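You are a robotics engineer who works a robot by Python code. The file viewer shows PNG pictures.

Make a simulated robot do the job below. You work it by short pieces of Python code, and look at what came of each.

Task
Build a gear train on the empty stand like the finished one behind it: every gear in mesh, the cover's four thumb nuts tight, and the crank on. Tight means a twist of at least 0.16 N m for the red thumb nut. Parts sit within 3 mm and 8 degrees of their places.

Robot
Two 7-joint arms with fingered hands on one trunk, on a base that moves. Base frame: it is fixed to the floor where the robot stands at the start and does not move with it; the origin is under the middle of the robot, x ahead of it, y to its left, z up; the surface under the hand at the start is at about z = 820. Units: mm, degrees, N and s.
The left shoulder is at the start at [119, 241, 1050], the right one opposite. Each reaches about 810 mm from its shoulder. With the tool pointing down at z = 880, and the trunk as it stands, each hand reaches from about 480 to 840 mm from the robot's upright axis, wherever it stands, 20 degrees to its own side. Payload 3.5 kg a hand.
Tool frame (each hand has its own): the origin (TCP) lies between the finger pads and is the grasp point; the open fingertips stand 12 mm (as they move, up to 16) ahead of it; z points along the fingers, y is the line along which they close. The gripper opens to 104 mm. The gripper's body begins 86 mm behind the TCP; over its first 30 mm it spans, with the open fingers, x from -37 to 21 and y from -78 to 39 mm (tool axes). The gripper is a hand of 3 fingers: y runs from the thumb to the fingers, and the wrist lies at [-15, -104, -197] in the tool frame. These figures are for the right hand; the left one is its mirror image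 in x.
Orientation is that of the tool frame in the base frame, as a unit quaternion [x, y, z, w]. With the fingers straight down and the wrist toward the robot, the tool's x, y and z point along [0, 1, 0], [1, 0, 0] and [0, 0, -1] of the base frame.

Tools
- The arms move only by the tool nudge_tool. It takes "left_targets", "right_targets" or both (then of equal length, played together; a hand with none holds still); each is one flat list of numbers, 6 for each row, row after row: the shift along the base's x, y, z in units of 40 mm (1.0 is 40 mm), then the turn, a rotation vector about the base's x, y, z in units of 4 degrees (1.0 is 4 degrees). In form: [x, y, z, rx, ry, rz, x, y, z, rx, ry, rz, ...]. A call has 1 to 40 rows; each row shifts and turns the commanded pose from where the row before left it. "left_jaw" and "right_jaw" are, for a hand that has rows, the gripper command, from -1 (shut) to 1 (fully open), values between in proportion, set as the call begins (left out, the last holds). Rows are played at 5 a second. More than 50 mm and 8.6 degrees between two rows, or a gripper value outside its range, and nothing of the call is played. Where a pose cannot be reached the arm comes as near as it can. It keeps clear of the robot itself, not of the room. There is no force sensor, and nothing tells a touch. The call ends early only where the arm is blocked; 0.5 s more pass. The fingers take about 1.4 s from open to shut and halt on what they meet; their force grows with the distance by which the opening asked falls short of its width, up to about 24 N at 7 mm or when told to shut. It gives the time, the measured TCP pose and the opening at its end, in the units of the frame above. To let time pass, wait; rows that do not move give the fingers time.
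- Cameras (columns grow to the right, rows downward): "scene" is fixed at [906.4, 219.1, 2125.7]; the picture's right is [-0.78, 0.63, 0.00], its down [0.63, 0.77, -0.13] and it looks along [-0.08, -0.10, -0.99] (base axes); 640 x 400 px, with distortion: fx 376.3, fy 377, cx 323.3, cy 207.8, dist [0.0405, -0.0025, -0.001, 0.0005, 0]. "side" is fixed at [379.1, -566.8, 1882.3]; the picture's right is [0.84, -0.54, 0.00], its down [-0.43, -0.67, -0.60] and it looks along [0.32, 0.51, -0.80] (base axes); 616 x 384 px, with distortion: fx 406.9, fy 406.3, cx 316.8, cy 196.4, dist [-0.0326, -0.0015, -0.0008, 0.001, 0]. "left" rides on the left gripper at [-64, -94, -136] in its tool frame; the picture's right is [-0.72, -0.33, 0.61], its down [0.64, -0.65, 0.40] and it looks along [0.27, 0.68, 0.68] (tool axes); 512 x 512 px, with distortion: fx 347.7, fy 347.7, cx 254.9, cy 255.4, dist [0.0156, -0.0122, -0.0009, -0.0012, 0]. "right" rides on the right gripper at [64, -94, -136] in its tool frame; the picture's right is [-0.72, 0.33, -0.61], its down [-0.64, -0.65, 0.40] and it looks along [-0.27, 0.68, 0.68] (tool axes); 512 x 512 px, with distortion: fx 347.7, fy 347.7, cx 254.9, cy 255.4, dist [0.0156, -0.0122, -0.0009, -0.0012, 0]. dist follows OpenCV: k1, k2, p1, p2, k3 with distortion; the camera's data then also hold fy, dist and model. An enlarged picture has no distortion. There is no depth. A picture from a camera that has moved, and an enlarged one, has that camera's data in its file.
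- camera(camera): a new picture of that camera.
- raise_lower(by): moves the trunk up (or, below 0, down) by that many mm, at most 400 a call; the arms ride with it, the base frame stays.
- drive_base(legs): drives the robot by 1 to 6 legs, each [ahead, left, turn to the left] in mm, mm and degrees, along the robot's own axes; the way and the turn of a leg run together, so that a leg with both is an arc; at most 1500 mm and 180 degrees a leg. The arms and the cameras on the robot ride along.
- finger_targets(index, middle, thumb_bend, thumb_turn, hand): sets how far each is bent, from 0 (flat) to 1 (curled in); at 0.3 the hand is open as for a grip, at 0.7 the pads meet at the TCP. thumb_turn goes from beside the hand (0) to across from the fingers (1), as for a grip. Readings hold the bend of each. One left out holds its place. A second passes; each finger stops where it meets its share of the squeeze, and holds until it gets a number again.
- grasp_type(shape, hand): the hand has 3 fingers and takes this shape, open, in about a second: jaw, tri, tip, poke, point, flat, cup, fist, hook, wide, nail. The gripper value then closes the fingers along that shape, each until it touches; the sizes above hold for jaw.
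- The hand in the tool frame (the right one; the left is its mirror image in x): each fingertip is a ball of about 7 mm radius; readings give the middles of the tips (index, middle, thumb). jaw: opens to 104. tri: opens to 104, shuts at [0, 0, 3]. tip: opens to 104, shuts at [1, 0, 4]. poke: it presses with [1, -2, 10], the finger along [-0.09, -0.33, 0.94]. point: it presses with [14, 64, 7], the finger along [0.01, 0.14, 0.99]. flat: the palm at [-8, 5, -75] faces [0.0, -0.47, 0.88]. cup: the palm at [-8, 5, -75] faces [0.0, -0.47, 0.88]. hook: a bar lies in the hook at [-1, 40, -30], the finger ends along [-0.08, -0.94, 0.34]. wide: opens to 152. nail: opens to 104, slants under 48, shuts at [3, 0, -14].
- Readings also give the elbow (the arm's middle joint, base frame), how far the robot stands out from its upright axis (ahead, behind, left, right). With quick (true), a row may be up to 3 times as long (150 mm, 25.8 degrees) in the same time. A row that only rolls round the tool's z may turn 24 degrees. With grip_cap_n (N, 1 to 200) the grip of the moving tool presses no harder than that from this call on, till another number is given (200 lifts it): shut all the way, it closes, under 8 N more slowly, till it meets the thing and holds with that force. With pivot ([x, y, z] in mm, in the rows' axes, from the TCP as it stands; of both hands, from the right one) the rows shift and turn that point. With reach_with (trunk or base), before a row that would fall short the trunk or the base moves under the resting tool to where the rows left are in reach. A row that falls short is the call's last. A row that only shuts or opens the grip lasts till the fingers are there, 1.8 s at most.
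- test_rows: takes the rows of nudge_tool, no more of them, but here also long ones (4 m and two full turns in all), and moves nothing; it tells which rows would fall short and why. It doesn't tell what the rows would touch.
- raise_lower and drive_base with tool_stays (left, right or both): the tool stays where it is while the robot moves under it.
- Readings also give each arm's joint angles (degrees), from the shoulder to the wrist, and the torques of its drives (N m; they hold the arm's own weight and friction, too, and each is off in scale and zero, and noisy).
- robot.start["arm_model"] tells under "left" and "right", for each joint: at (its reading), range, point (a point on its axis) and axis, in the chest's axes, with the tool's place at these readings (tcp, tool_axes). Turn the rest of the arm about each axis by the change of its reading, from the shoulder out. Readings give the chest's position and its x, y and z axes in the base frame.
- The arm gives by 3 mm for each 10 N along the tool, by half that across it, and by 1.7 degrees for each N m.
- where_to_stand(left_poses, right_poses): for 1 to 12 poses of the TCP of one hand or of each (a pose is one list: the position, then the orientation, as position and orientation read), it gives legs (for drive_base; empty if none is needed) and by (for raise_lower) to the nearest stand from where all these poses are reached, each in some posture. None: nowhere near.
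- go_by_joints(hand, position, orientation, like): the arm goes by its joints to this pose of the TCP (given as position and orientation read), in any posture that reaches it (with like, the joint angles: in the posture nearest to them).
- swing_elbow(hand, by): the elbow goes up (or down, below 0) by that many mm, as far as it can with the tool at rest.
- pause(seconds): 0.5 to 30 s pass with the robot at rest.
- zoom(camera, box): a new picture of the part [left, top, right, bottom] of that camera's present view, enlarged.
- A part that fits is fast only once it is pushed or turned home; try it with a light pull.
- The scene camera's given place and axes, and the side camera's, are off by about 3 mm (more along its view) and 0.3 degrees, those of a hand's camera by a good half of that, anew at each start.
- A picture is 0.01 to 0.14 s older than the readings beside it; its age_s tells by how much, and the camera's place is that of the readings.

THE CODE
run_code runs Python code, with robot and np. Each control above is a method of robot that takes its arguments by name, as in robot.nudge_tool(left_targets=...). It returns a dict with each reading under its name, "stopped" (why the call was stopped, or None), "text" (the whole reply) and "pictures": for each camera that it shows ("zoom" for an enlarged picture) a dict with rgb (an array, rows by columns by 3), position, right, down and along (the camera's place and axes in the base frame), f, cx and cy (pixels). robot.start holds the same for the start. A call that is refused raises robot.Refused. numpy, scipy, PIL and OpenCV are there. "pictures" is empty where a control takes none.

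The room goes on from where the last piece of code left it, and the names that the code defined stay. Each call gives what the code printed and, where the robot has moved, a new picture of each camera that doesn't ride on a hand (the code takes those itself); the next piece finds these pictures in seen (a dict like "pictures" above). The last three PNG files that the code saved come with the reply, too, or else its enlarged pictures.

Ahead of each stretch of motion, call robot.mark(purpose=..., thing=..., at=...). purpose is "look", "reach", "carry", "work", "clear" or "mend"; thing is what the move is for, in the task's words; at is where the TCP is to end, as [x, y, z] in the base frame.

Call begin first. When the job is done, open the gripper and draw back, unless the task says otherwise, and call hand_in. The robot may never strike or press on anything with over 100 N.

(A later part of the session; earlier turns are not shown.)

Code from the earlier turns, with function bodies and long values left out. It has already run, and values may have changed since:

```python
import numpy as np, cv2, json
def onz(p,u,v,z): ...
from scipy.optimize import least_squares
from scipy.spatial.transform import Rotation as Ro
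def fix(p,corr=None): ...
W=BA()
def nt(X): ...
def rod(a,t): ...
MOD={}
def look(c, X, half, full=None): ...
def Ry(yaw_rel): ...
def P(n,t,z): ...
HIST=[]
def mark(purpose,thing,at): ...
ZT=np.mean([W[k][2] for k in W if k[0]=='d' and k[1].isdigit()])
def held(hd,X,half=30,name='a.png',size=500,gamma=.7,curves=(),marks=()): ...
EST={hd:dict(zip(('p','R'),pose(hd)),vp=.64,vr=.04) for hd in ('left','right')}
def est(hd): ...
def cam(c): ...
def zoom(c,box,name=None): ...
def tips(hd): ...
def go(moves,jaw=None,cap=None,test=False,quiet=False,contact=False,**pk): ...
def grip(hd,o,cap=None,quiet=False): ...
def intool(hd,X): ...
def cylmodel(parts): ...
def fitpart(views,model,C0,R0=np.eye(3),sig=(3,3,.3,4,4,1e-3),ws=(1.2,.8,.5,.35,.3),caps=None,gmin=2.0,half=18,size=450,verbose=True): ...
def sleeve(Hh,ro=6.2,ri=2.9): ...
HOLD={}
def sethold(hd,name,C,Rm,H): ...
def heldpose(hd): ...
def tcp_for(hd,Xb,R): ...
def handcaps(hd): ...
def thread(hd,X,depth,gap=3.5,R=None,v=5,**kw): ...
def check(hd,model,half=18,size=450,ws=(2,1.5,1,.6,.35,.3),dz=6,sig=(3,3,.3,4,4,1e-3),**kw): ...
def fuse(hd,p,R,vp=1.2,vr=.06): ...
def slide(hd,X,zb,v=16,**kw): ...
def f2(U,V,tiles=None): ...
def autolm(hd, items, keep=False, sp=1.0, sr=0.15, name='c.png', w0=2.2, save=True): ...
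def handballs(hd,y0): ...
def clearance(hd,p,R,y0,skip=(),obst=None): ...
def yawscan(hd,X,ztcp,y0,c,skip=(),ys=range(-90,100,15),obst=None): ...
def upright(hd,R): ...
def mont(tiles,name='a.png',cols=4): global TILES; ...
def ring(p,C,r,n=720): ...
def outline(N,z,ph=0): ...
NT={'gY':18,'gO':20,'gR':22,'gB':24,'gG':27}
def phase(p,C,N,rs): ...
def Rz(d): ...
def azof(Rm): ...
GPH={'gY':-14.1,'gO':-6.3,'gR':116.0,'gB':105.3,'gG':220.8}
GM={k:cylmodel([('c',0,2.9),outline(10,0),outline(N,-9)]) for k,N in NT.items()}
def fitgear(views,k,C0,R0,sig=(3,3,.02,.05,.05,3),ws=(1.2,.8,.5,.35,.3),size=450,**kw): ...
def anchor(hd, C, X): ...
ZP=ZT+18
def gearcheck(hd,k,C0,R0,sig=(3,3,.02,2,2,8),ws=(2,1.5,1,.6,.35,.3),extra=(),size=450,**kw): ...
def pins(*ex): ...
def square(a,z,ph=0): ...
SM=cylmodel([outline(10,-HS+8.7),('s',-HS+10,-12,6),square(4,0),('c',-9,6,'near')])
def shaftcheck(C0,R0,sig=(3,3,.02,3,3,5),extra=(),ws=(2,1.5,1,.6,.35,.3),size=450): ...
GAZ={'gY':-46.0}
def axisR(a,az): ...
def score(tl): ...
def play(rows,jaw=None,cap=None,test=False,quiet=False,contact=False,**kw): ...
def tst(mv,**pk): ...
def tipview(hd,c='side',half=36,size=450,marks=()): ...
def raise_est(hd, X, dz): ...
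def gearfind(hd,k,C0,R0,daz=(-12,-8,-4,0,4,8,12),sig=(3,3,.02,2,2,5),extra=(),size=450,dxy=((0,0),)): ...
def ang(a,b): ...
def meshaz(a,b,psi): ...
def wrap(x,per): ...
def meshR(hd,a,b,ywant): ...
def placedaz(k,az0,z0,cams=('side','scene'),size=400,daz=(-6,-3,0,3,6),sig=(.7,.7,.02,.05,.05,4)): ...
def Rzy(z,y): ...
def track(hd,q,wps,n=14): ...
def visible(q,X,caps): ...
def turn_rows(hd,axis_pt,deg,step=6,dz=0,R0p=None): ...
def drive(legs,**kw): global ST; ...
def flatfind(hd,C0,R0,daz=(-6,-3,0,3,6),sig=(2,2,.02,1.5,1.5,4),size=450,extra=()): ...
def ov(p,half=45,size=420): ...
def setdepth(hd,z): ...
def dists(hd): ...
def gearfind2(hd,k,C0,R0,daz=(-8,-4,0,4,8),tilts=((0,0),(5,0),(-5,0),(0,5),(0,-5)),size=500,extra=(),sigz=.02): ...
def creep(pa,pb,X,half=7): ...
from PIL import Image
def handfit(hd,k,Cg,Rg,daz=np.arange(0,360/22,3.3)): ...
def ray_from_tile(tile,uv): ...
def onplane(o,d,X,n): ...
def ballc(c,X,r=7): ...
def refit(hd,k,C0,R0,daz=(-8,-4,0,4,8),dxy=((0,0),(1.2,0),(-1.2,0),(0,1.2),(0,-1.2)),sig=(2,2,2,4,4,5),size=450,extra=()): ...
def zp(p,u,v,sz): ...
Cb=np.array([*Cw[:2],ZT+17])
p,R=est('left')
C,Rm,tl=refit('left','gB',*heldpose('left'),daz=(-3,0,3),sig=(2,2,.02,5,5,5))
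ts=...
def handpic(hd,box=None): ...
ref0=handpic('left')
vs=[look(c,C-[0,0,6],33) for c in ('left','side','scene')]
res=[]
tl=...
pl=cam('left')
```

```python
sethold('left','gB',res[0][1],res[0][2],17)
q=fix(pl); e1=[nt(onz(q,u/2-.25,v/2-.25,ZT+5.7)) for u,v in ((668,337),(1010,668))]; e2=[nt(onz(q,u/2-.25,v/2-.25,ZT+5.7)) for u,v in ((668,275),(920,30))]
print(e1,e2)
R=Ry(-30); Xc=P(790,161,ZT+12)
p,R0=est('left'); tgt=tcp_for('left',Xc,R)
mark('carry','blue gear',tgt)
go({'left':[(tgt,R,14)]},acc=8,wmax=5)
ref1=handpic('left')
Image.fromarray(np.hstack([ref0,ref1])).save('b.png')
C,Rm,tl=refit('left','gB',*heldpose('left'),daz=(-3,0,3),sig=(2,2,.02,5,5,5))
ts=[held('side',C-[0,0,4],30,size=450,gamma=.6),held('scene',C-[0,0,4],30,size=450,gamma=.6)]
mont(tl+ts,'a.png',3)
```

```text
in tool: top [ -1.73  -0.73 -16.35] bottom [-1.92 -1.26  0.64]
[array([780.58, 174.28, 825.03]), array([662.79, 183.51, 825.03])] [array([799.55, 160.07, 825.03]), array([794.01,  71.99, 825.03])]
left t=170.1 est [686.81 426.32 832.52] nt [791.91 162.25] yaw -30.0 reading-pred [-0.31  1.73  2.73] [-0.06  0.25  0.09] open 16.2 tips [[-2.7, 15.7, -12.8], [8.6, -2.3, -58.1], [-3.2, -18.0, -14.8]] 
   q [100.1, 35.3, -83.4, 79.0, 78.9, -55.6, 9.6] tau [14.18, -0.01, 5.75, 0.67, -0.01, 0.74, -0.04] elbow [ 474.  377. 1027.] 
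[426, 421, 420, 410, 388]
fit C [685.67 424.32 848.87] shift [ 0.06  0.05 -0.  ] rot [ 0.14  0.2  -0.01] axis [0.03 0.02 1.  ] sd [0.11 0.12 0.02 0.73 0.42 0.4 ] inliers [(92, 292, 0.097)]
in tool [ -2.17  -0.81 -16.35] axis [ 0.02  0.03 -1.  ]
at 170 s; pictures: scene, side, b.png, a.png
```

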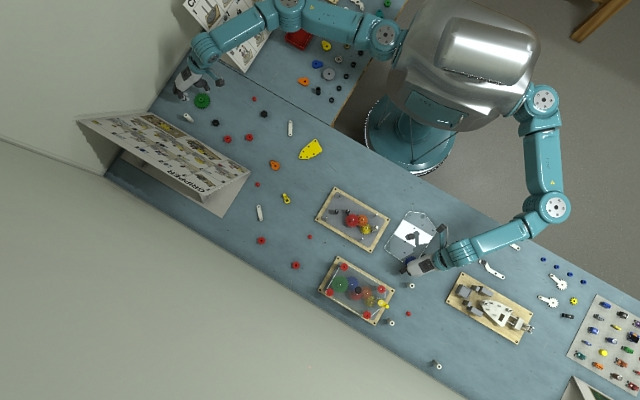

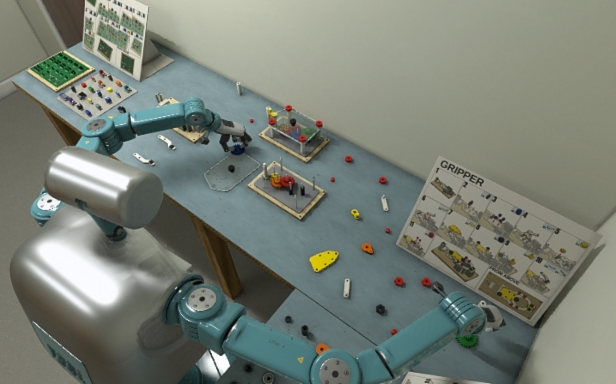

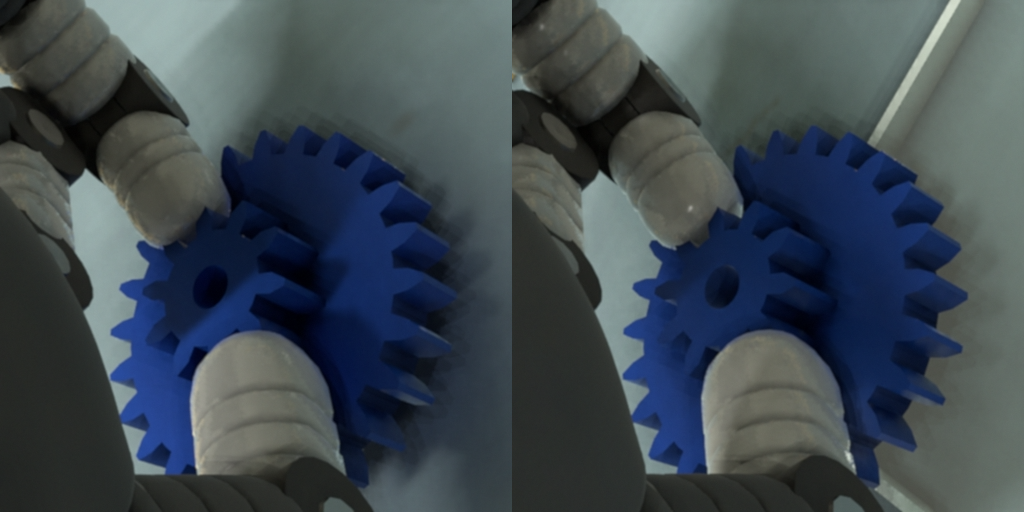

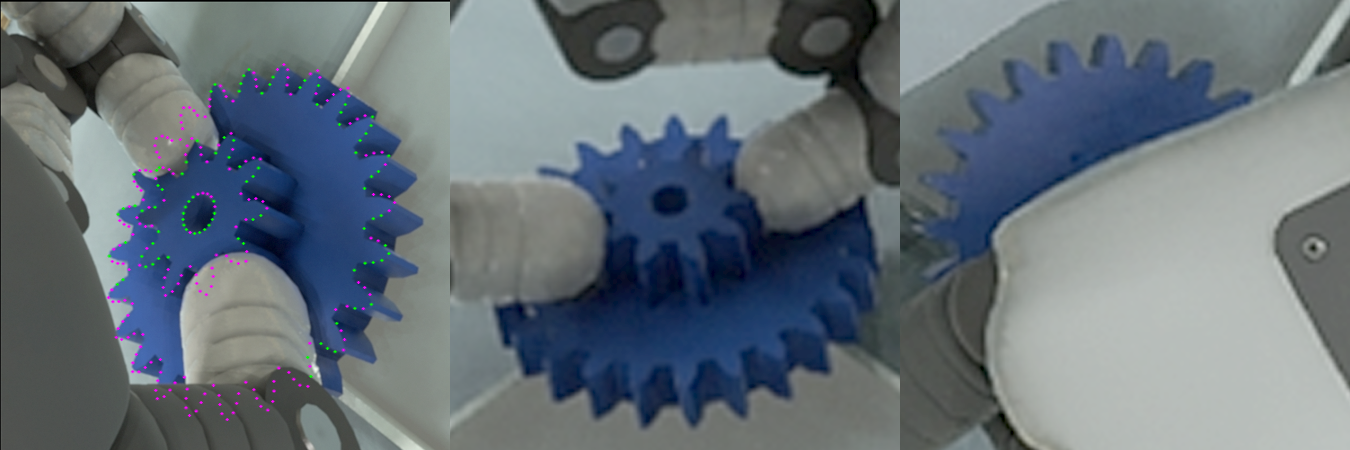

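```python
def creep(a,b,pts,r=22):
    def ed(x):
        x=cv2.GaussianBlur(x.astype(np.float32),(0,0),1.2); ch=x/(x.sum(2,keepdims=True)+12); g=np.sqrt(cv2.Sobel(ch,-1,1,0)**2+cv2.Sobel(ch,-1,0,1)**2).sum(2); return cv2.GaussianBlur(g,(0,0),1)
    A,B=ed(a),ed(b); out=[]
    for u,v in pts:
        m=cv2.matchTemplate(B[v-r-10:v+r+10,u-r-10:u+r+10],A[v-r:v+r,u-r:u+r],cv2.TM_CCOEFF_NORMED); m2=cv2.resize(m,None,fx=10,fy=10,interpolation=cv2.INTER_CUBIC); j=np.unravel_index(m2.argmax(),m2.shape)
        out.append(((u,v),round((j[1]-104.5)/10,1),round((j[0]-104.5)/10,1),round(float(m.max()),2)))
    return out
for o in creep(ref0,ref1,[(130,290),(125,350),(140,420),(270,145),(330,145),(435,245),(440,295),(425,395),(210,215),(180,245),(250,340),(200,380),(330,400)]): print(o)
print(ref0.shape)
d=np.stack([ref0[...,2],ref1[...,2],ref1[...,2]],-1).astype(float); Image.fromarray(np.clip(d*1.6,0,255).astype(np.uint8)).resize((1024,1024)).save('a.png')
```

```text
((130, 290), np.float64(0.8), np.float64(-0.6), 0.99)
((125, 350), np.float64(0.6), np.float64(-0.6), 1.0)
((140, 420), np.float64(0.4), np.float64(-0.8), 0.98)
((270, 145), np.float64(0.4), np.float64(-0.4), 0.98)
((330, 145), np.float64(0.6), np.float64(0.4), 0.91)
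((435, 245), np.float64(-0.6), np.float64(-1.4), 0.89)
((440, 295), np.float64(-3.4), np.float64(0.8), 0.78)
((425, 395), np.float64(-1.4), np.float64(0.4), 0.87)
((210, 215), np.float64(0.6), np.float64(0.6), 0.95)
((180, 245), np.float64(0.8), np.float64(0.6), 0.94)
((250, 340), np.float64(-0.4), np.float64(-1.2), 0.98)
((200, 380), np.float64(-0.6), np.float64(-0.4), 0.92)
((330, 400), np.float64(-2.4), np.float64(-2.4), 0.97)
(512, 512, 3)
at 170 s; pictures: a.png
```

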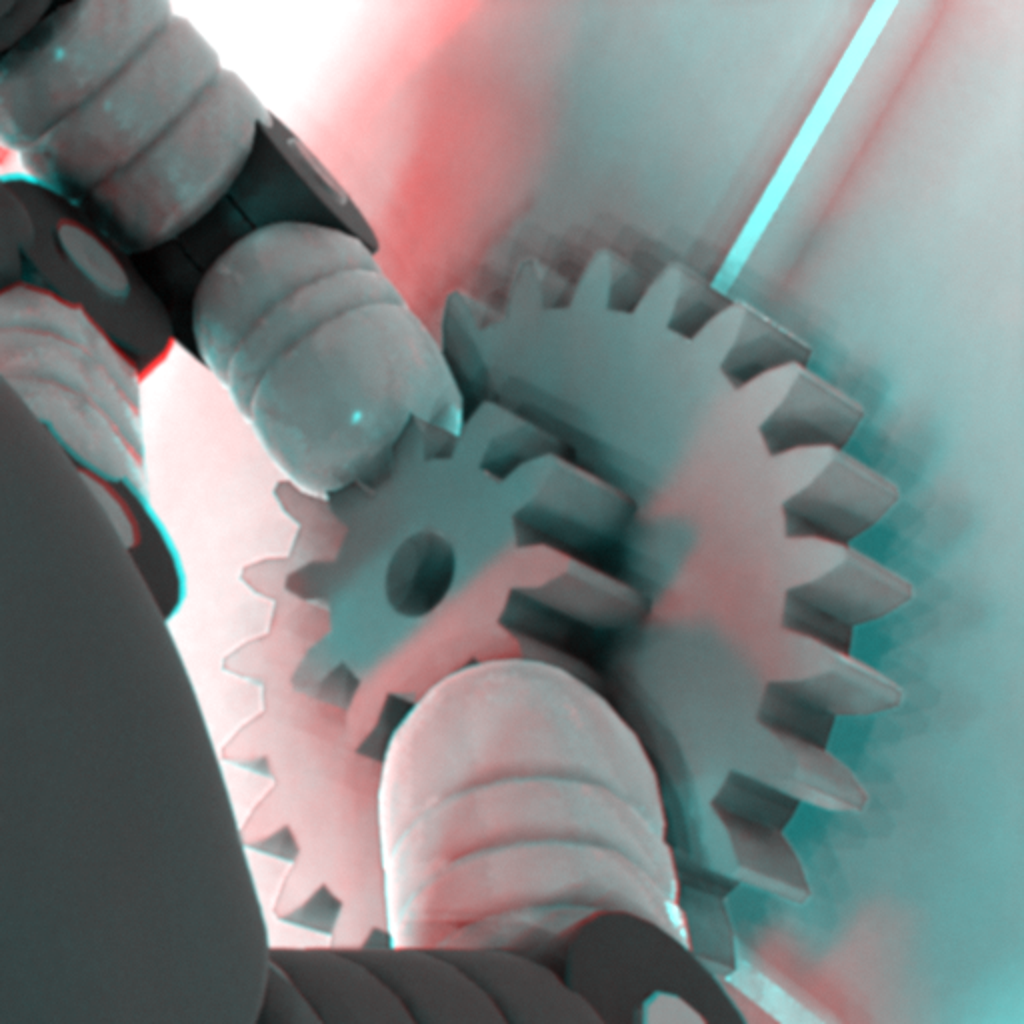

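```python
RL=meshR('left','gR','gB',-5)
A=tcp_for('left',W['blue']+[0,0,9],RL); p,R=est('left')
mv={'left':[(P(785,140,915),R,22),(P(775,60,932),Ry(-20),25),(A+[0,0,22],RL,25),(A,RL,9)]}
print(tst(mv,vmax=25,acc=9))
mark('carry','blue gear',A)
go(mv,vmax=25,acc=9,blend=22)
ref2=handpic('left'); print(creep(ref0,ref2,[(130,290),(140,420),(270,145),(210,215),(250,340)]))
d=autolm('left',pins('blue','P3','s3'),sr=.1)
C,Rm,tl=refit('left','gB',*heldpose('left'),daz=(-3,0,3),sig=(2,2,.02,5,5,5))
mont(tl+[held('left',W['blue'],45,size=450)],'a.png',2)
```

```text
yaw for mesh 1.2409841602947722
ok
left t=174.3 est [744.79 156.32 905.91] nt [ 752.86 -111.13] yaw 1.2 reading-pred [0.72 3.02 1.4 ] [ 0.06 -0.3  -0.05] open 16.1 tips [[-2.7, 15.7, -12.8], [8.6, -2.3, -58.1], [-3.2, -18.0, -14.8]] 
   q [113.4, -9.0, -90.4, 67.2, 59.7, -80.3, 74.6] tau [12.85, 0.28, 4.85, -0.5, -0.8, 0.38, -0.06] elbow [ 522.  154. 1091.] 
[((130, 290), np.float64(2.6), np.float64(-0.8), 0.99), ((140, 420), np.float64(2.4), np.float64(-1.4), 0.99), ((270, 145), np.float64(2.2), np.float64(0.6), 0.95), ((210, 215), np.float64(0.6), np.float64(0.6), 0.97), ((250, 340), np.float64(-0.2), np.float64(-0.2), 0.97)]
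pnp left shift [ 0.14 -0.18  0.34  0.    0.02 -0.01] sd [0.19 0.12 0.31 0.08 0.07 0.06] res mm 0.05 -> p [744.93 156.14 906.25] yaw 1.20 tilt 2.00
[424, 424, 415, 413, 400]
fit C [744.33 153.42 922.53] shift [-0.03  0.01 -0.  ] rot [-0.04 -0.12 -0.05] axis [-0.02  0.03  1.  ] sd [0.11 0.1  0.02 0.48 0.53 0.33] inliers [(104, 292, 0.092)]
in tool [ -2.13  -1.01 -16.35] axis [ 0.05  0.02 -1.  ]
at 174 s; pictures: scene, side, c.png, a.png
```

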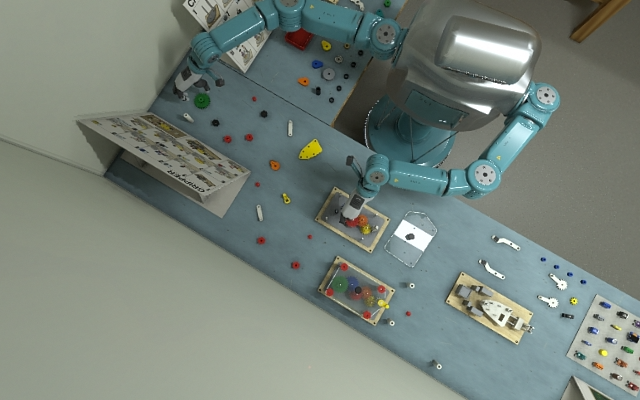

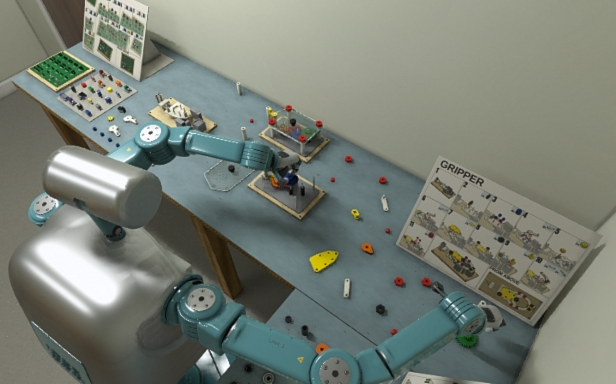

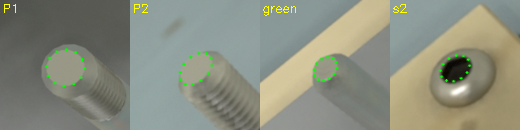

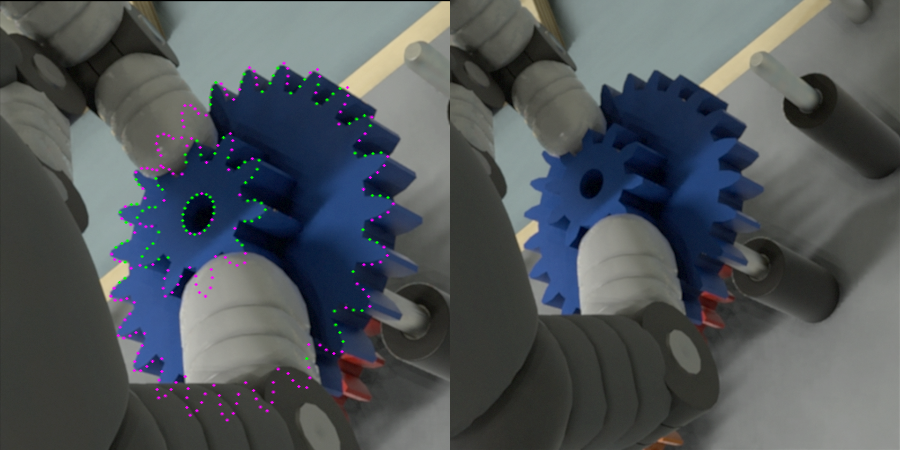

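```python
def multifit(hd,k,C,Rm,cams=('side','scene'),dzs=(-1.2,0,1.2),tilts=((0,0),(2.5,0),(-2.5,0),(0,2.5),(0,-2.5)),sig=(2,2,2,5,5,5)):
    vs=[look(c,C-[0,0,6],NT[k]+9) for c in (hd,)+tuple(cams)]; res=[]; o=vs[0]['position']
    for tx,ty in tilts:
        for dz in dzs:
            C0=C+(C-o)/abs((C-o)[2])*dz
            Cx,Rx,tl=fitpart(vs,GM[k],C0,Ro.from_rotvec(np.radians([tx,ty,0])).as_matrix()@Rm,sig=sig,ws=(1,.6,.35,.3),half=NT[k]+8,size=450,gmin=1.2,verbose=False); res.append((sum(score([t]) for t in tl),Cx,Rx,tl))
    res.sort(key=lambda a:-a[0])
    for s,Cx,Rx,tl in res[:5]: print(s,intool(hd,Cx),est(hd)[1].T@Rx[:,2],round(float(azof(Rx)),1))
    return res[0][1:]
C2,Rm2,tl=multifit('left','gB',C,Rm); mont(tl,'a.png',3)
```

```text
896 [ -1.36   0.21 -14.75] [ 0.04  0.02 -1.  ] 111.6
880 [ -1.35   0.2  -14.77] [ 0.04  0.02 -1.  ] 111.6
864 [ -1.34   0.22 -14.74] [ 0.04  0.02 -1.  ] 111.6
857 [ -1.35   0.22 -14.73] [ 0.04  0.02 -1.  ] 111.6
815 [ -1.36   0.2  -14.76] [ 0.04  0.02 -1.  ] 111.7
at 174 s; pictures: a.png
```

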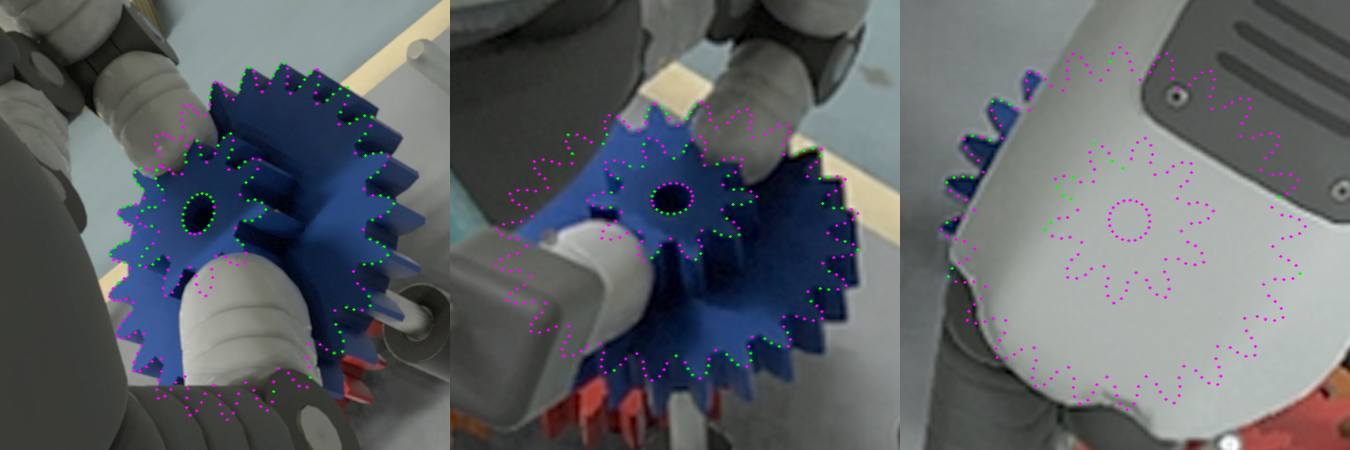

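```python
sethold('left','gB',C2,Rm2,17); setdepth('left',-15.15); print(HOLD['left']['c'])
RL=meshR('left','gR','gB',0)
mark('carry','blue gear',tcp_for('left',[*W['blue'][:2],ZP+28],RL))
thread('left',W['blue'],4,gap=3.5,R=RL)
ref3=handpic('left'); print(creep(ref2,ref3,[(130,290),(140,420),(270,145),(210,215),(250,340)]))
C,Rm,tl=gearcheck('left','gB',*heldpose('left'),sig=(2,2,.02,4,4,4),ws=(1.2,.8,.5,.3)); print(HOLD['left']['c'])
mont(tl+[held('left',W['blue']-[0,0,5],45,size=450)],'a.png',2)
```

```text
in tool: top [ -1.36   0.21 -14.75] bottom [-2.01 -0.18  2.23]
[ -1.56  -0.1  -15.15]
yaw for mesh 2.16218659947252
left t=175.7 est [743.76 155.57 893.95] nt [ 751.63 -111.48] yaw 2.1 reading-pred [-1.22  0.6   1.37] [ 0.07  0.15 -0.23] open 16.1 tips [[-2.7, 15.7, -12.8], [8.6, -2.3, -58.1], [-3.2, -18.0, -14.8]] 
   q [112.6, -10.5, -91.2, 65.2, 59.6, -81.2, 74.3] tau [12.81, 0.66, 4.5, -0.08, -0.97, 0.38, 0.06] elbow [ 520.  149. 1083.] 
[((130, 290), np.float64(0.4), np.float64(0.2), 0.95), ((140, 420), np.float64(0.2), np.float64(0.6), 0.79), ((270, 145), np.float64(-0.4), np.float64(0.2), 0.99), ((210, 215), np.float64(-0.2), np.float64(0.2), 1.0), ((250, 340), np.float64(-0.2), np.float64(0.2), 1.0)]
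fit C [744.24 153.52 909.02] shift [ 0.07  0.1  -0.  ] rot [-0.23  0.13 -0.03] axis [0. 0. 1.] sd [0.1  0.11 0.02 0.52 0.43 0.31] inliers [(113, 292, 0.09)]
   az 112.6 in tool [ -1.5    0.01 -15.14]
[ -1.56  -0.1  -15.15]
at 176 s; pictures: scene, side, a.png
```

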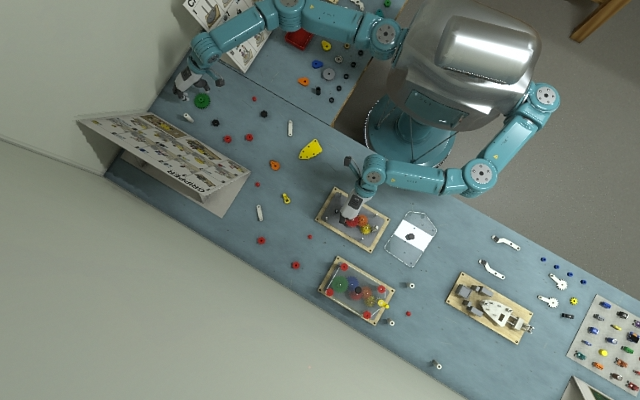

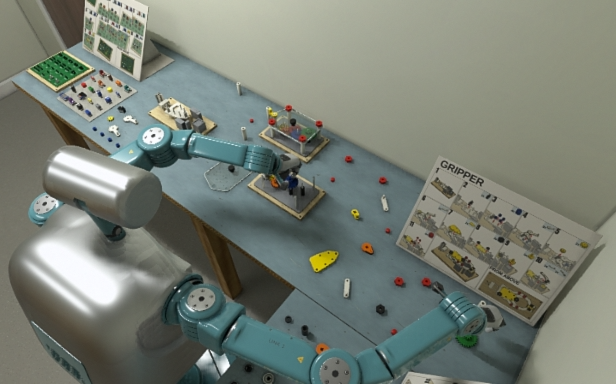

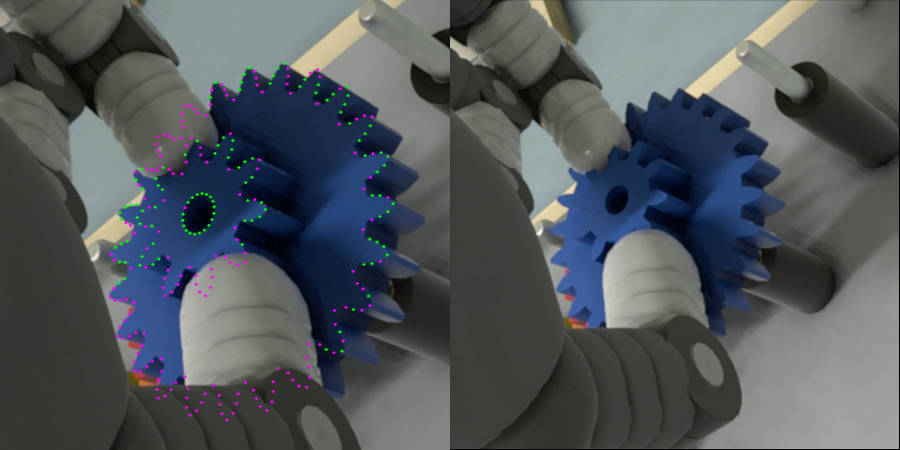

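```python
p,R=est('left'); b=tcp_for('left',[*W['blue'][:2],ZP+28.2],R)
go({'left':[(b+[0,0,9],R,12),(b,R,4)]})
ref4=handpic('left'); print(creep(ref3,ref4,[(130,290),(140,420),(270,145),(210,215),(250,340)]))
C,Rm,tl=gearcheck('left','gB',*heldpose('left'),sig=(2,2,.02,4,4,4),ws=(1.2,.8,.5,.3)); print(HOLD['left']['c'])
mont(tl+[held('left',W['blue']-[0,0,15],50,size=450),held('side',W['blue']-[0,0,15],50,size=450)],'a.png',3)
```

```text
left t=177.0 est [743.79 155.62 867.52] nt [ 751.68 -111.45] yaw 2.1 reading-pred [-0.22  1.6   2.14] [ 0.06  0.14 -0.22] open 16.1 tips [[-2.7, 15.7, -12.8], [8.6, -2.3, -58.1], [-3.2, -18.0, -14.8]] 
   q [109.7, -10.4, -92.8, 65.7, 57.3, -79.6, 75.8] tau [12.85, 0.4, 4.68, 0.0, -0.88, 0.33, 0.05] elbow [ 524.  147. 1070.] 
[((130, 290), np.float64(-2.4), np.float64(2.6), 0.62), ((140, 420), np.float64(-0.6), np.float64(-0.4), 0.68), ((270, 145), np.float64(0.2), np.float64(-0.4), 1.0), ((210, 215), np.float64(0.2), np.float64(0.6), 0.97), ((250, 340), np.float64(-0.4), np.float64(0.2), 1.0)]
fit C [744.29 153.56 882.6 ] shift [ 0.08  0.09 -0.  ] rot [0.   0.1  0.04] axis [ 0. -0.  1.] sd [0.1  0.1  0.02 0.41 0.42 0.26] inliers [(102, 292, 0.088)]
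   az 112.6 in tool [ -1.51   0.01 -15.15]
[ -1.56  -0.1  -15.15]
at 177 s; pictures: scene, side, a.png
```

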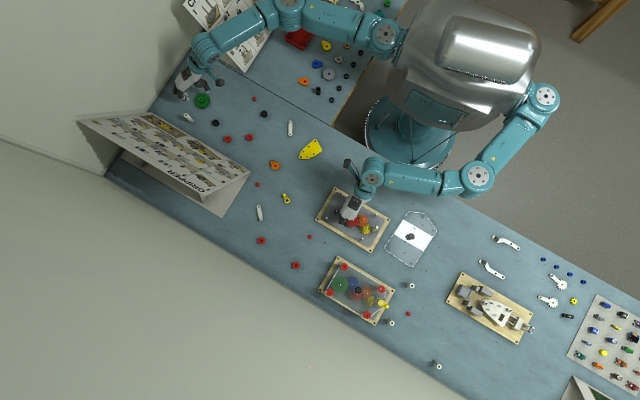

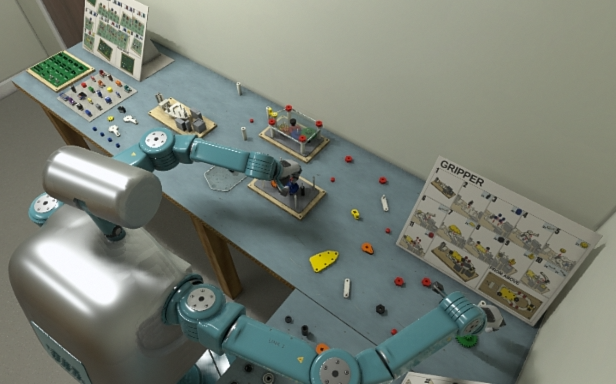

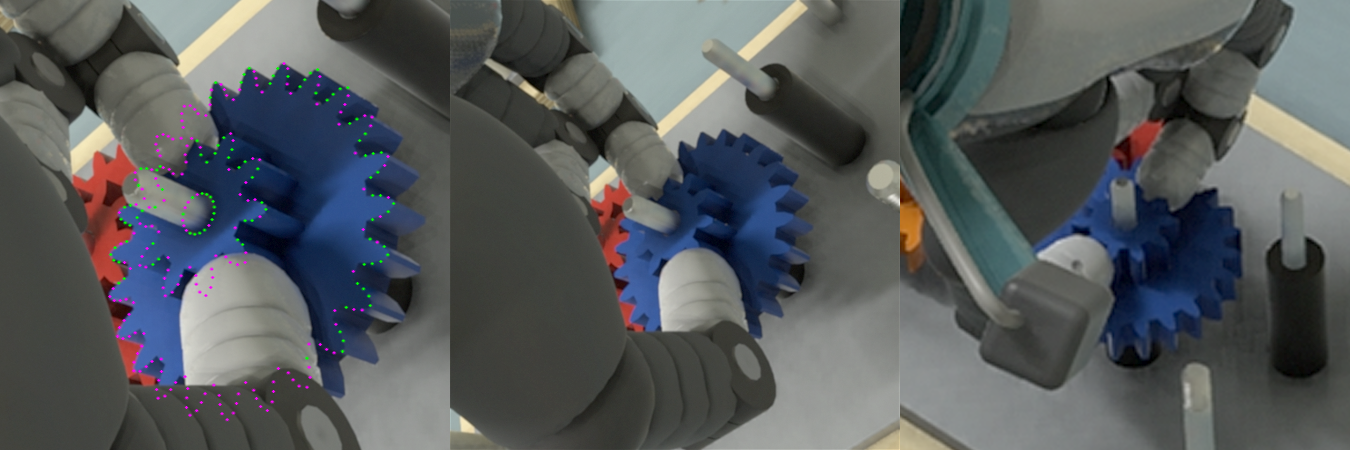

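```python
p,R=est('left'); mark('clear','blue gear',p+[0,0,55])
grip('left',29,quiet=True)
print(W['w1'],W['w2'],W['w3'],W['w4'])
H1=W['w1']+[0,0,32]; mark('reach','white sleeve',H1)
go({'left':[(p+[0,0,22],R,14),(p+[0,0,72],R,30),(P(830,100,945),Ry(0),45),(H1,Ry(0),30)]},blend=20)
r=robot.grasp_type(shape='jaw',hand='left'); ST=r
mark('reach','green gear',[*W['gG'][:2],ZT+2])
r=robot.grasp_type(shape='nail',hand='right'); ST=r; print(r['right_fingertips'])
a,tl=placedaz('gB',112.6,ZP+44,size=450); GAZ['gB']=a
a2,tl2=placedaz('gR',GAZ['gR'],ZP+35,size=450); GAZ['gR']=a2
print('mesh error',wrap(meshaz('gR','gB',GAZ['gR'])-GAZ['gB'],360/24))
mont(tl+tl2,'a.png',2)
```

```text
[737.71 473.09 874.44] [864.73 521.34 874.45] [835.47 713.31 874.4 ] [ 965.86 -451.7   874.44]
left t=181.7 est [737.75 473.18 906.53] nt [855.93 188.58] yaw 0.0 reading-pred [0.59 1.61 1.16] [-0.07 -0.09  0.11] open 29.5 tips [[-2.0, 22.0, -13.9], [9.2, -4.6, -46.1], [-1.5, -22.7, -15.0]] 
   q [109.2, 24.5, -84.5, 61.9, 68.9, -66.0, 35.3] tau [14.94, -0.22, 4.79, 0.64, -0.51, 0.68, 0.06] elbow [ 501.  324. 1070.] 
[[-0.2, 59.0, 1.9], [-8.3, -3.3, -44.7], [-0.4, -59.1, 2.2]]
gB az 112.3 [ 0.04  0.42 -0.53] [(491, 105.0), (1107, 112.3), (1122, 112.3), (1061, 112.3), (470, 119.9)]
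gR az -130.6 [ 0.12 -0.39 -0.  ] [(329, -136.8), (723, -130.6), (744, -130.6), (742, -130.6), (317, -123.7)]
mesh error 0.31124058376856567
at 186 s; pictures: scene, side, a.png
```

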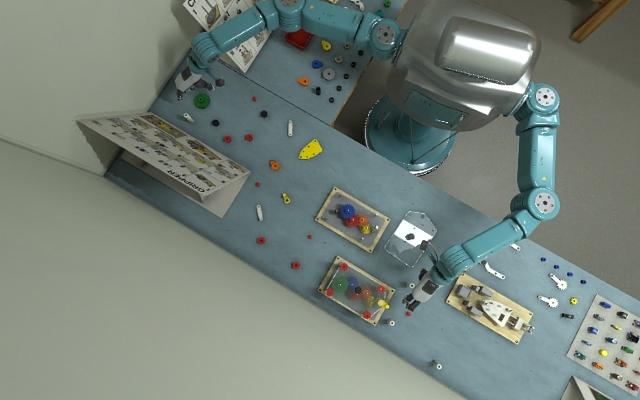

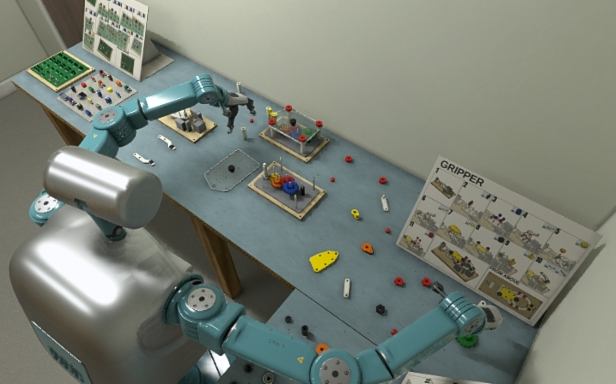

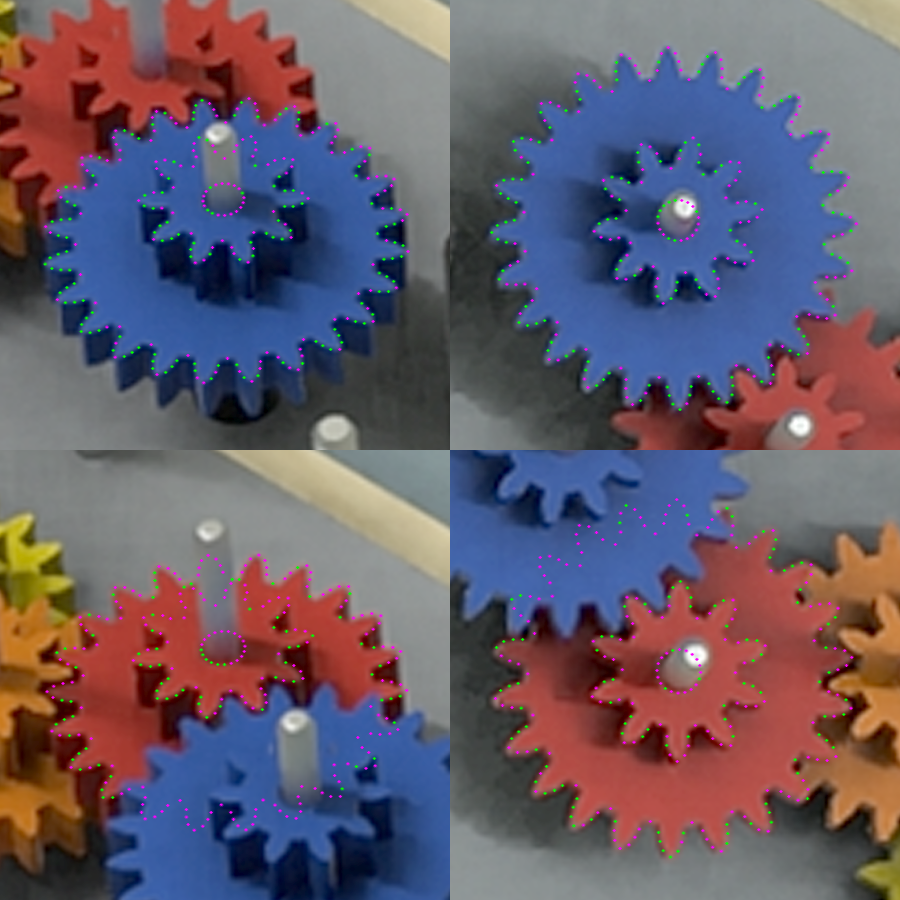

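```python
Cg0=np.array([*W['gG'][:2],ZT+17])
vs=[look(c,Cg0-[0,0,6],36) for c in ('side','scene')]
Cw,Rw,tlw=fitgear(vs,'gG',Cg0,Rz(GPH['gG']),sig=(1.5,1.5,.02,.05,.05,4),ws=(1,.6,.35,.3)); print(azof(Rw))
C,Rm,tl=gearfind('right','gG',Cw,Rw,daz=(-4,0,4),dxy=((0,0),(1.5,0),(-1.5,0),(0,1.5),(0,-1.5)))
WS=sleeve(55,8,3.5)
p1=look('left',W['w1']-[0,0,10],25)
C1,R1,tl1=fitpart([p1],WS,W['w1'],sig=(3,3,.02,.5,.5,1e-3),ws=(2,1.5,1,.6,.35,.3),half=38)
mont(tl+tlw+tl1,'a.png',2)
print(SM if not callable(SM) else 'SM fn')
```

```text
fit C [ 891.83 -485.85  836.33] shift [ 0.11  0.05 -0.  ] rot [ 0.01  0.   -0.28] axis [ 0. -0.  1.] sd [0.05 0.06 0.02 0.06 0.05 0.11] inliers [(83, 316, 0.089), (132, 316, 0.102)]
-139.4825863801066
scores [(836, np.float64(-139.6)), (798, np.float64(-139.4)), (796, np.float64(-139.5)), (779, np.float64(-139.5))]
fit C [ 891.93 -485.26  836.33] shift [ 0.02 -0.02 -0.  ] rot [ 0.11 -0.11  0.13] axis [ 0.01 -0.02  1.  ] sd [0.07 0.08 0.02 0.33 0.44 0.18] inliers [(177, 316, 0.104)]
   az -139.5 in tool [ 0.8  -0.28 45.43]
fit C [738.97 474.28 874.44] shift [1.26 1.19 0.  ] rot [ 0.09  0.13 -0.  ] axis [ 0. -0.  1.] sd [0.1  0.17 0.02 0.33 0.2  0.  ] inliers [(98, 240, 0.048)]
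SM fn
at 191 s; pictures: a.png
```

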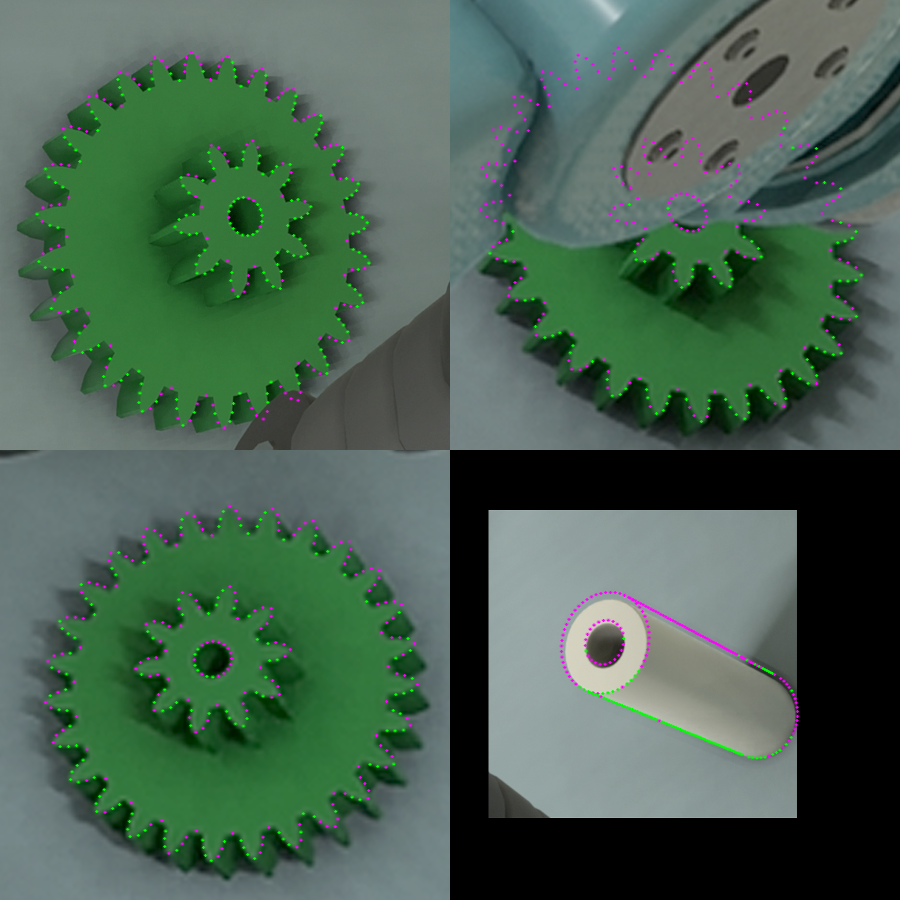

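```python
p1=look('left',W['w1']-[0,0,25],40)
for ro in (7.0,7.2,7.4,7.6):
    C1,R1,tl1=fitpart([p1],sleeve(55,ro,3.4),W['w1']+[.7,.5,0],sig=(3,3,.02,.3,.3,1e-3),ws=(1.5,1,.6,.35,.3),half=38)
vs=[look(c,W['w1']-[0,0,25],45) for c in ('side','scene')]
Cs,Rs,tls=fitpart(vs,sleeve(55,7.3,3.4),W['w1'],sig=(2,2,.02,.1,.1,1e-3),ws=(1,.6,.35,.3),half=38)
mont(tl1+tls,'a.png',3)
```

```text
fit C [738.39 474.19 874.44] shift [-0.02  0.61  0.  ] rot [-1.01  0.04 -0.  ] axis [0.   0.02 1.  ] sd [0.12 0.16 0.02 0.27 0.2  0.  ] inliers [(83, 228, 0.091)]
fit C [738.11 474.28 874.44] shift [-0.3   0.69  0.  ] rot [-0.12  0.39  0.  ] axis [0.01 0.   1.  ] sd [0.12 0.16 0.02 0.27 0.21 0.  ] inliers [(117, 230, 0.087)]
fit C [738.3  474.28 874.44] shift [-0.1  0.7  0. ] rot [ 0.1   0.17 -0.  ] axis [ 0. -0.  1.] sd [0.07 0.07 0.02 0.29 0.24 0.  ] inliers [(145, 231, 0.06)]
fit C [738.44 474.24 874.44] shift [ 0.04  0.65 -0.  ] rot [ 0.46 -0.1  -0.  ] axis [-0.   -0.01  1.  ] sd [0.09 0.12 0.02 0.19 0.16 0.  ] inliers [(176, 234, 0.052)]
fit C [737.58 473.28 874.  ] shift [-0.12  0.2  -0.45] rot [-0.01  0.07  0.  ] axis [0. 0. 1.] sd [0.07 0.1  0.17 0.11 0.16 0.  ] inliers [(99, 231, 0.098), (108, 231, 0.106)]
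at 194 s; pictures: a.png
```

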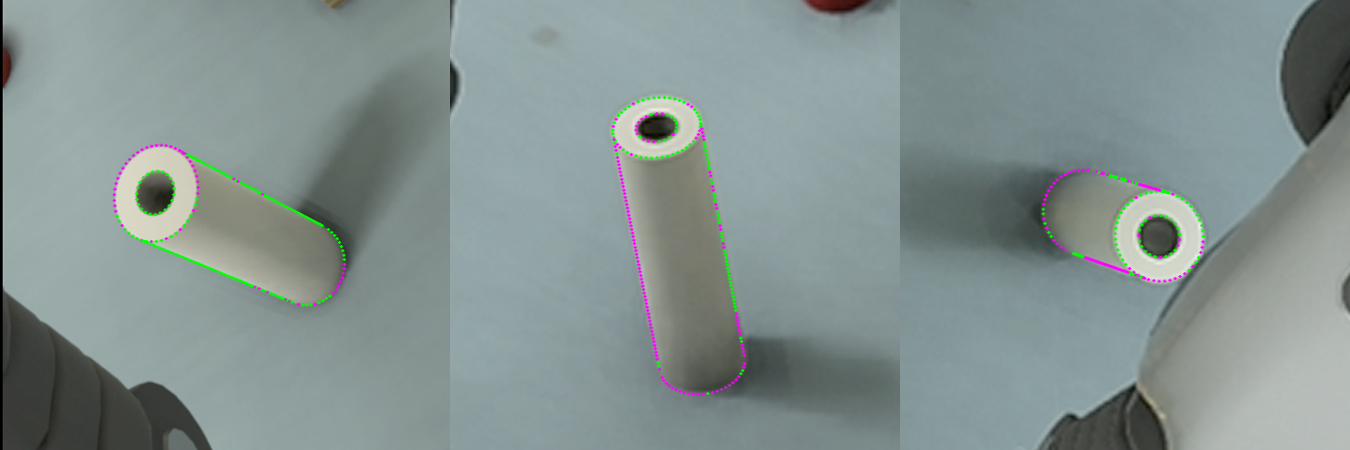

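```python
WS=cylmodel([('c',0,7.25),('c',0,3.4),('s',-1.5,-54,7.55),('c',-54.7,7.45,'near')])
C1,R1,tl1=fitpart([p1],WS,W['w1']+[.7,1,0],sig=(3,3,.02,.3,.3,1e-3),ws=(1,.6,.35,.3),half=38)
anchor('left',C1,W['w1']); anchor('right',C,np.array([*Cw[:2],C[2]]))
Cgr=np.array([*Cw[:2],ZT+17]); Rgr=Rz(-139.5)
RR=Ry(-33.75); GR0=Cgr-RR@np.array([1.7,-.3,0]); GR0[2]=ZT+4
RL=Ry(0); GL0=W['w1']-RL@np.array([2.6,2.0,0])-[0,0,5.5]
mark('reach','green gear',GR0)
go({'right':[(GR0+[0,0,24],RR,9),(GR0,RR,6)],'left':[(GL0+[0,0,20],RL,4),(GL0,RL,6)]},jaw={'right':32,'left':28},blend=5)
C,Rm,tl=gearcheck('right','gG',Cgr,Rgr,sig=(2,2,.02,1,1,3))
ts=[held('scene',Cgr-[0,0,6],40,size=450,curves=[ballc(cam('scene'),X) for X in tips('right')[[0,2]]])]
p1=look('left',W['w1']-[0,0,20],40)
C1,R1,tl1=fitpart([p1],WS,W['w1'],sig=(3,3,.02,.3,.3,1e-3),ws=(1.5,1,.6,.35,.3),half=38); print(intool('left',C1))
mont(tl+ts+tl1,'a.png',3)
```

```text
fit C [738.4  474.21 874.44] shift [-0.    0.13  0.  ] rot [0.18 0.07 0.  ] axis [ 0. -0.  1.] sd [0.09 0.11 0.02 0.2  0.16 0.  ] inliers [(196, 229, 0.066)]
anchor left [-0.7  -1.13 -0.  ]
anchor right [-0.1 -0.6  0. ]
right t=196.5 est [ 891.26 -487.61  823.12] nt [ 667.4  -765.96] yaw -33.7 reading-pred [-1.92  0.68  0.57] [-0.23  0.11  0.01] open 32.9 tips [[2.1, 22.0, -13.5], [-9.1, -4.7, -47.1], [2.0, -23.8, -14.9]] 
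   q [84.9, 88.7, -75.0, 57.9, 85.9, -48.2, 11.1] tau [3.8, 8.28, 6.34, 0.09, 0.11, 0.79, 0.02] elbow [ 335. -577. 1048.] 
left t=196.5 est [736.72 469.92 869.18] nt [853.84 185.88] yaw 0.1 reading-pred [0.37 1.04 1.96] [ 0.03 -0.16  0.27] open 29.0 tips [[-5.7, 21.2, 4.9], [11.0, 21.3, 3.7], [0.4, -21.4, 3.2]] 
   q [106.4, 25.1, -87.3, 63.6, 67.2, -62.1, 38.2] tau [15.08, 0.24, 5.02, 0.49, -0.38, 0.66, -0.01] elbow [ 500.  330. 1056.] 
fit C [ 891.51 -485.96  836.33] shift [-0.31 -0.11 -0.  ] rot [ 0.5   0.53 -0.01] axis [ 0.01 -0.01  1.  ] sd [0.09 0.09 0.02 0.57 0.34 0.26] inliers [(155, 316, 0.105)]
   az -139.5 in tool [  1.65  -0.15 -13.21]
fit C [737.75 472.58 874.44] shift [ 0.04 -0.5   0.  ] rot [ 0.32 -0.06 -0.  ] axis [-0.   -0.01  1.  ] sd [0.09 0.1  0.02 0.18 0.16 0.  ] inliers [(153, 229, 0.072)]
[ 2.14  1.89 -5.26]
at 197 s; pictures: scene, side, a.png
```

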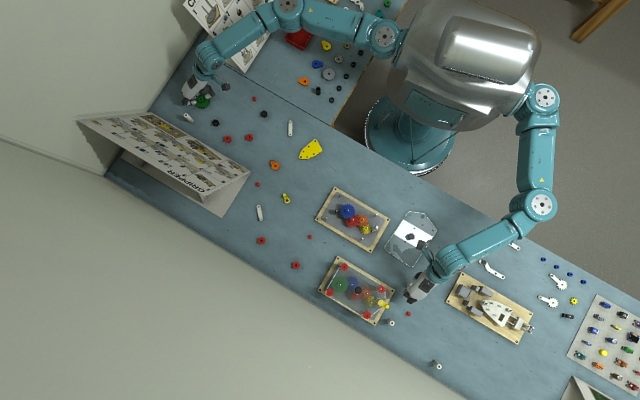

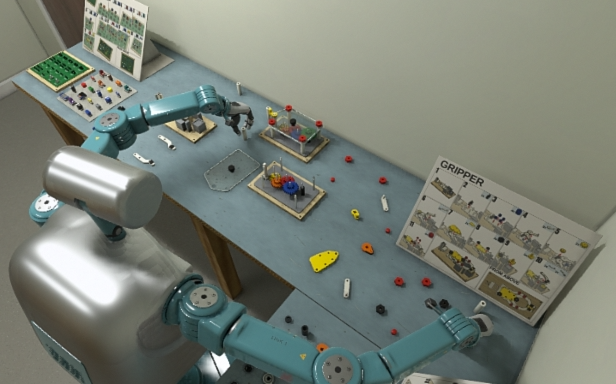

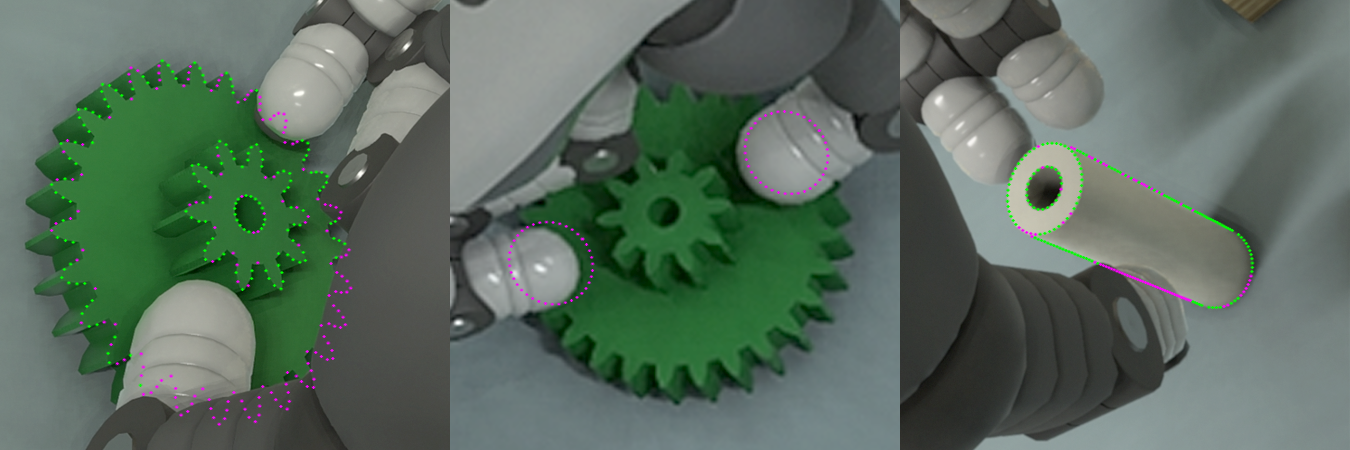

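```python
def links(hd,r):
    m=MOD[hd]; q=r[hd+'_joint angles']; R=np.eye(3); t=np.zeros(3); Pj=[];A=[];Rs=[]
    for i in range(7):
        Pj.append(R@m['pt'][i]+t); A.append(R@m['ax'][i])
        Ri=rod(m['ax'][i],np.radians(q[i]-m['at'][i])); ti=m['pt'][i]-Ri@m['pt'][i]; t=R@ti+t; R=R@Ri; Rs.append(R)
    Cm=np.array(r['chest axes']).T; return np.array(Pj)/1000,np.array(A),Rs,Cm,(R@m['tcp']+t)/1000
def feats(hd,r):
    Pj,A,Rs,Cm,tcp=links(hd,r); g=Cm.T@np.array([0,0,9.81]); F=np.zeros((7,28+7))
    for j in range(7):
        for i in range(j,7):
            F[j,4*i]=A[j]@np.cross(Pj[i]-Pj[j],g)
            for k in range(3): F[j,4*i+1+k]=.1*A[j]@np.cross(Rs[i][:,k],g)
        F[j,28+j]=1
    return F
GRAV={}; TSD=np.array([.25,.3,.2,.25,.1,.12,.04])
def fitgrav(hd,recs):
    seen_=[];rs=[]
    for r in recs:
        q=np.array(r[hd+'_joint angles'])
        if not seen_ or np.abs(q-seen_[-1]).max()>.6: seen_.append(q); rs.append(r)
    Fs=np.array([feats(hd,r) for r in rs]); T=np.array([r[hd+'_joint torques'] for r in rs])
    def res(x): return np.concatenate([(((Fs@x[:35])*(1+x[35:])-T)/TSD).ravel(),x[:35]/5,x[35:]/.07])
    s=least_squares(res,np.zeros(42),loss='soft_l1'); GRAV[hd]=s.x; print(hd,len(rs),'rms',np.sqrt((((Fs@s.x[:35])*(1+s.x[35:])-T)**2).mean(0)),'scale',s.x[35:])
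def text(hd,r=None):
    r=r or ST; x=GRAV[hd]; return np.array(r[hd+'_joint torques'])/(1+x[35:])-feats(hd,r)@x[:35]
def jacT(hd,r=None):
    r=r or ST; Pj,A,Rs,Cm,tcp=links(hd,r); return np.hstack([np.cross(A,tcp-Pj)@Cm.T,A@Cm.T])
def force(hd,r=None,r0=None):
    # force that the hand exerts, in the base frame, from the drives' torques
    e=text(hd,r)-(text(hd,r0) if r0 is not None else 0); J=jacT(hd,r)[:,:3]; return np.linalg.lstsq(J/TSD[:,None],e/TSD,rcond=None)[0]
for hd in ('right','left'):
    fitgrav(hd,HIST[:-1]); print('now',text(hd),'force',force(hd))
```

```text
right 39 rms [0.19 0.57 0.12 0.27 0.04 0.09 0.02] scale [-0.38  0.01  0.    0.08 -0.01 -0.    0.  ]
now [-0.4   1.84 -0.02  0.02  0.06  0.08 -0.05] force [-1.72 -0.59  1.4 ]
left 42 rms [0.26 0.27 0.12 0.19 0.09 0.1  0.04] scale [ 0.01 -0.09 -0.04  0.01  0.08  0.01  0.  ]
now [ 0.27  0.44  0.02  0.05  0.03 -0.03 -0.01] force [-0.69  0.1   0.56]
at 197 s; pictures: none, as the robot has not moved
```

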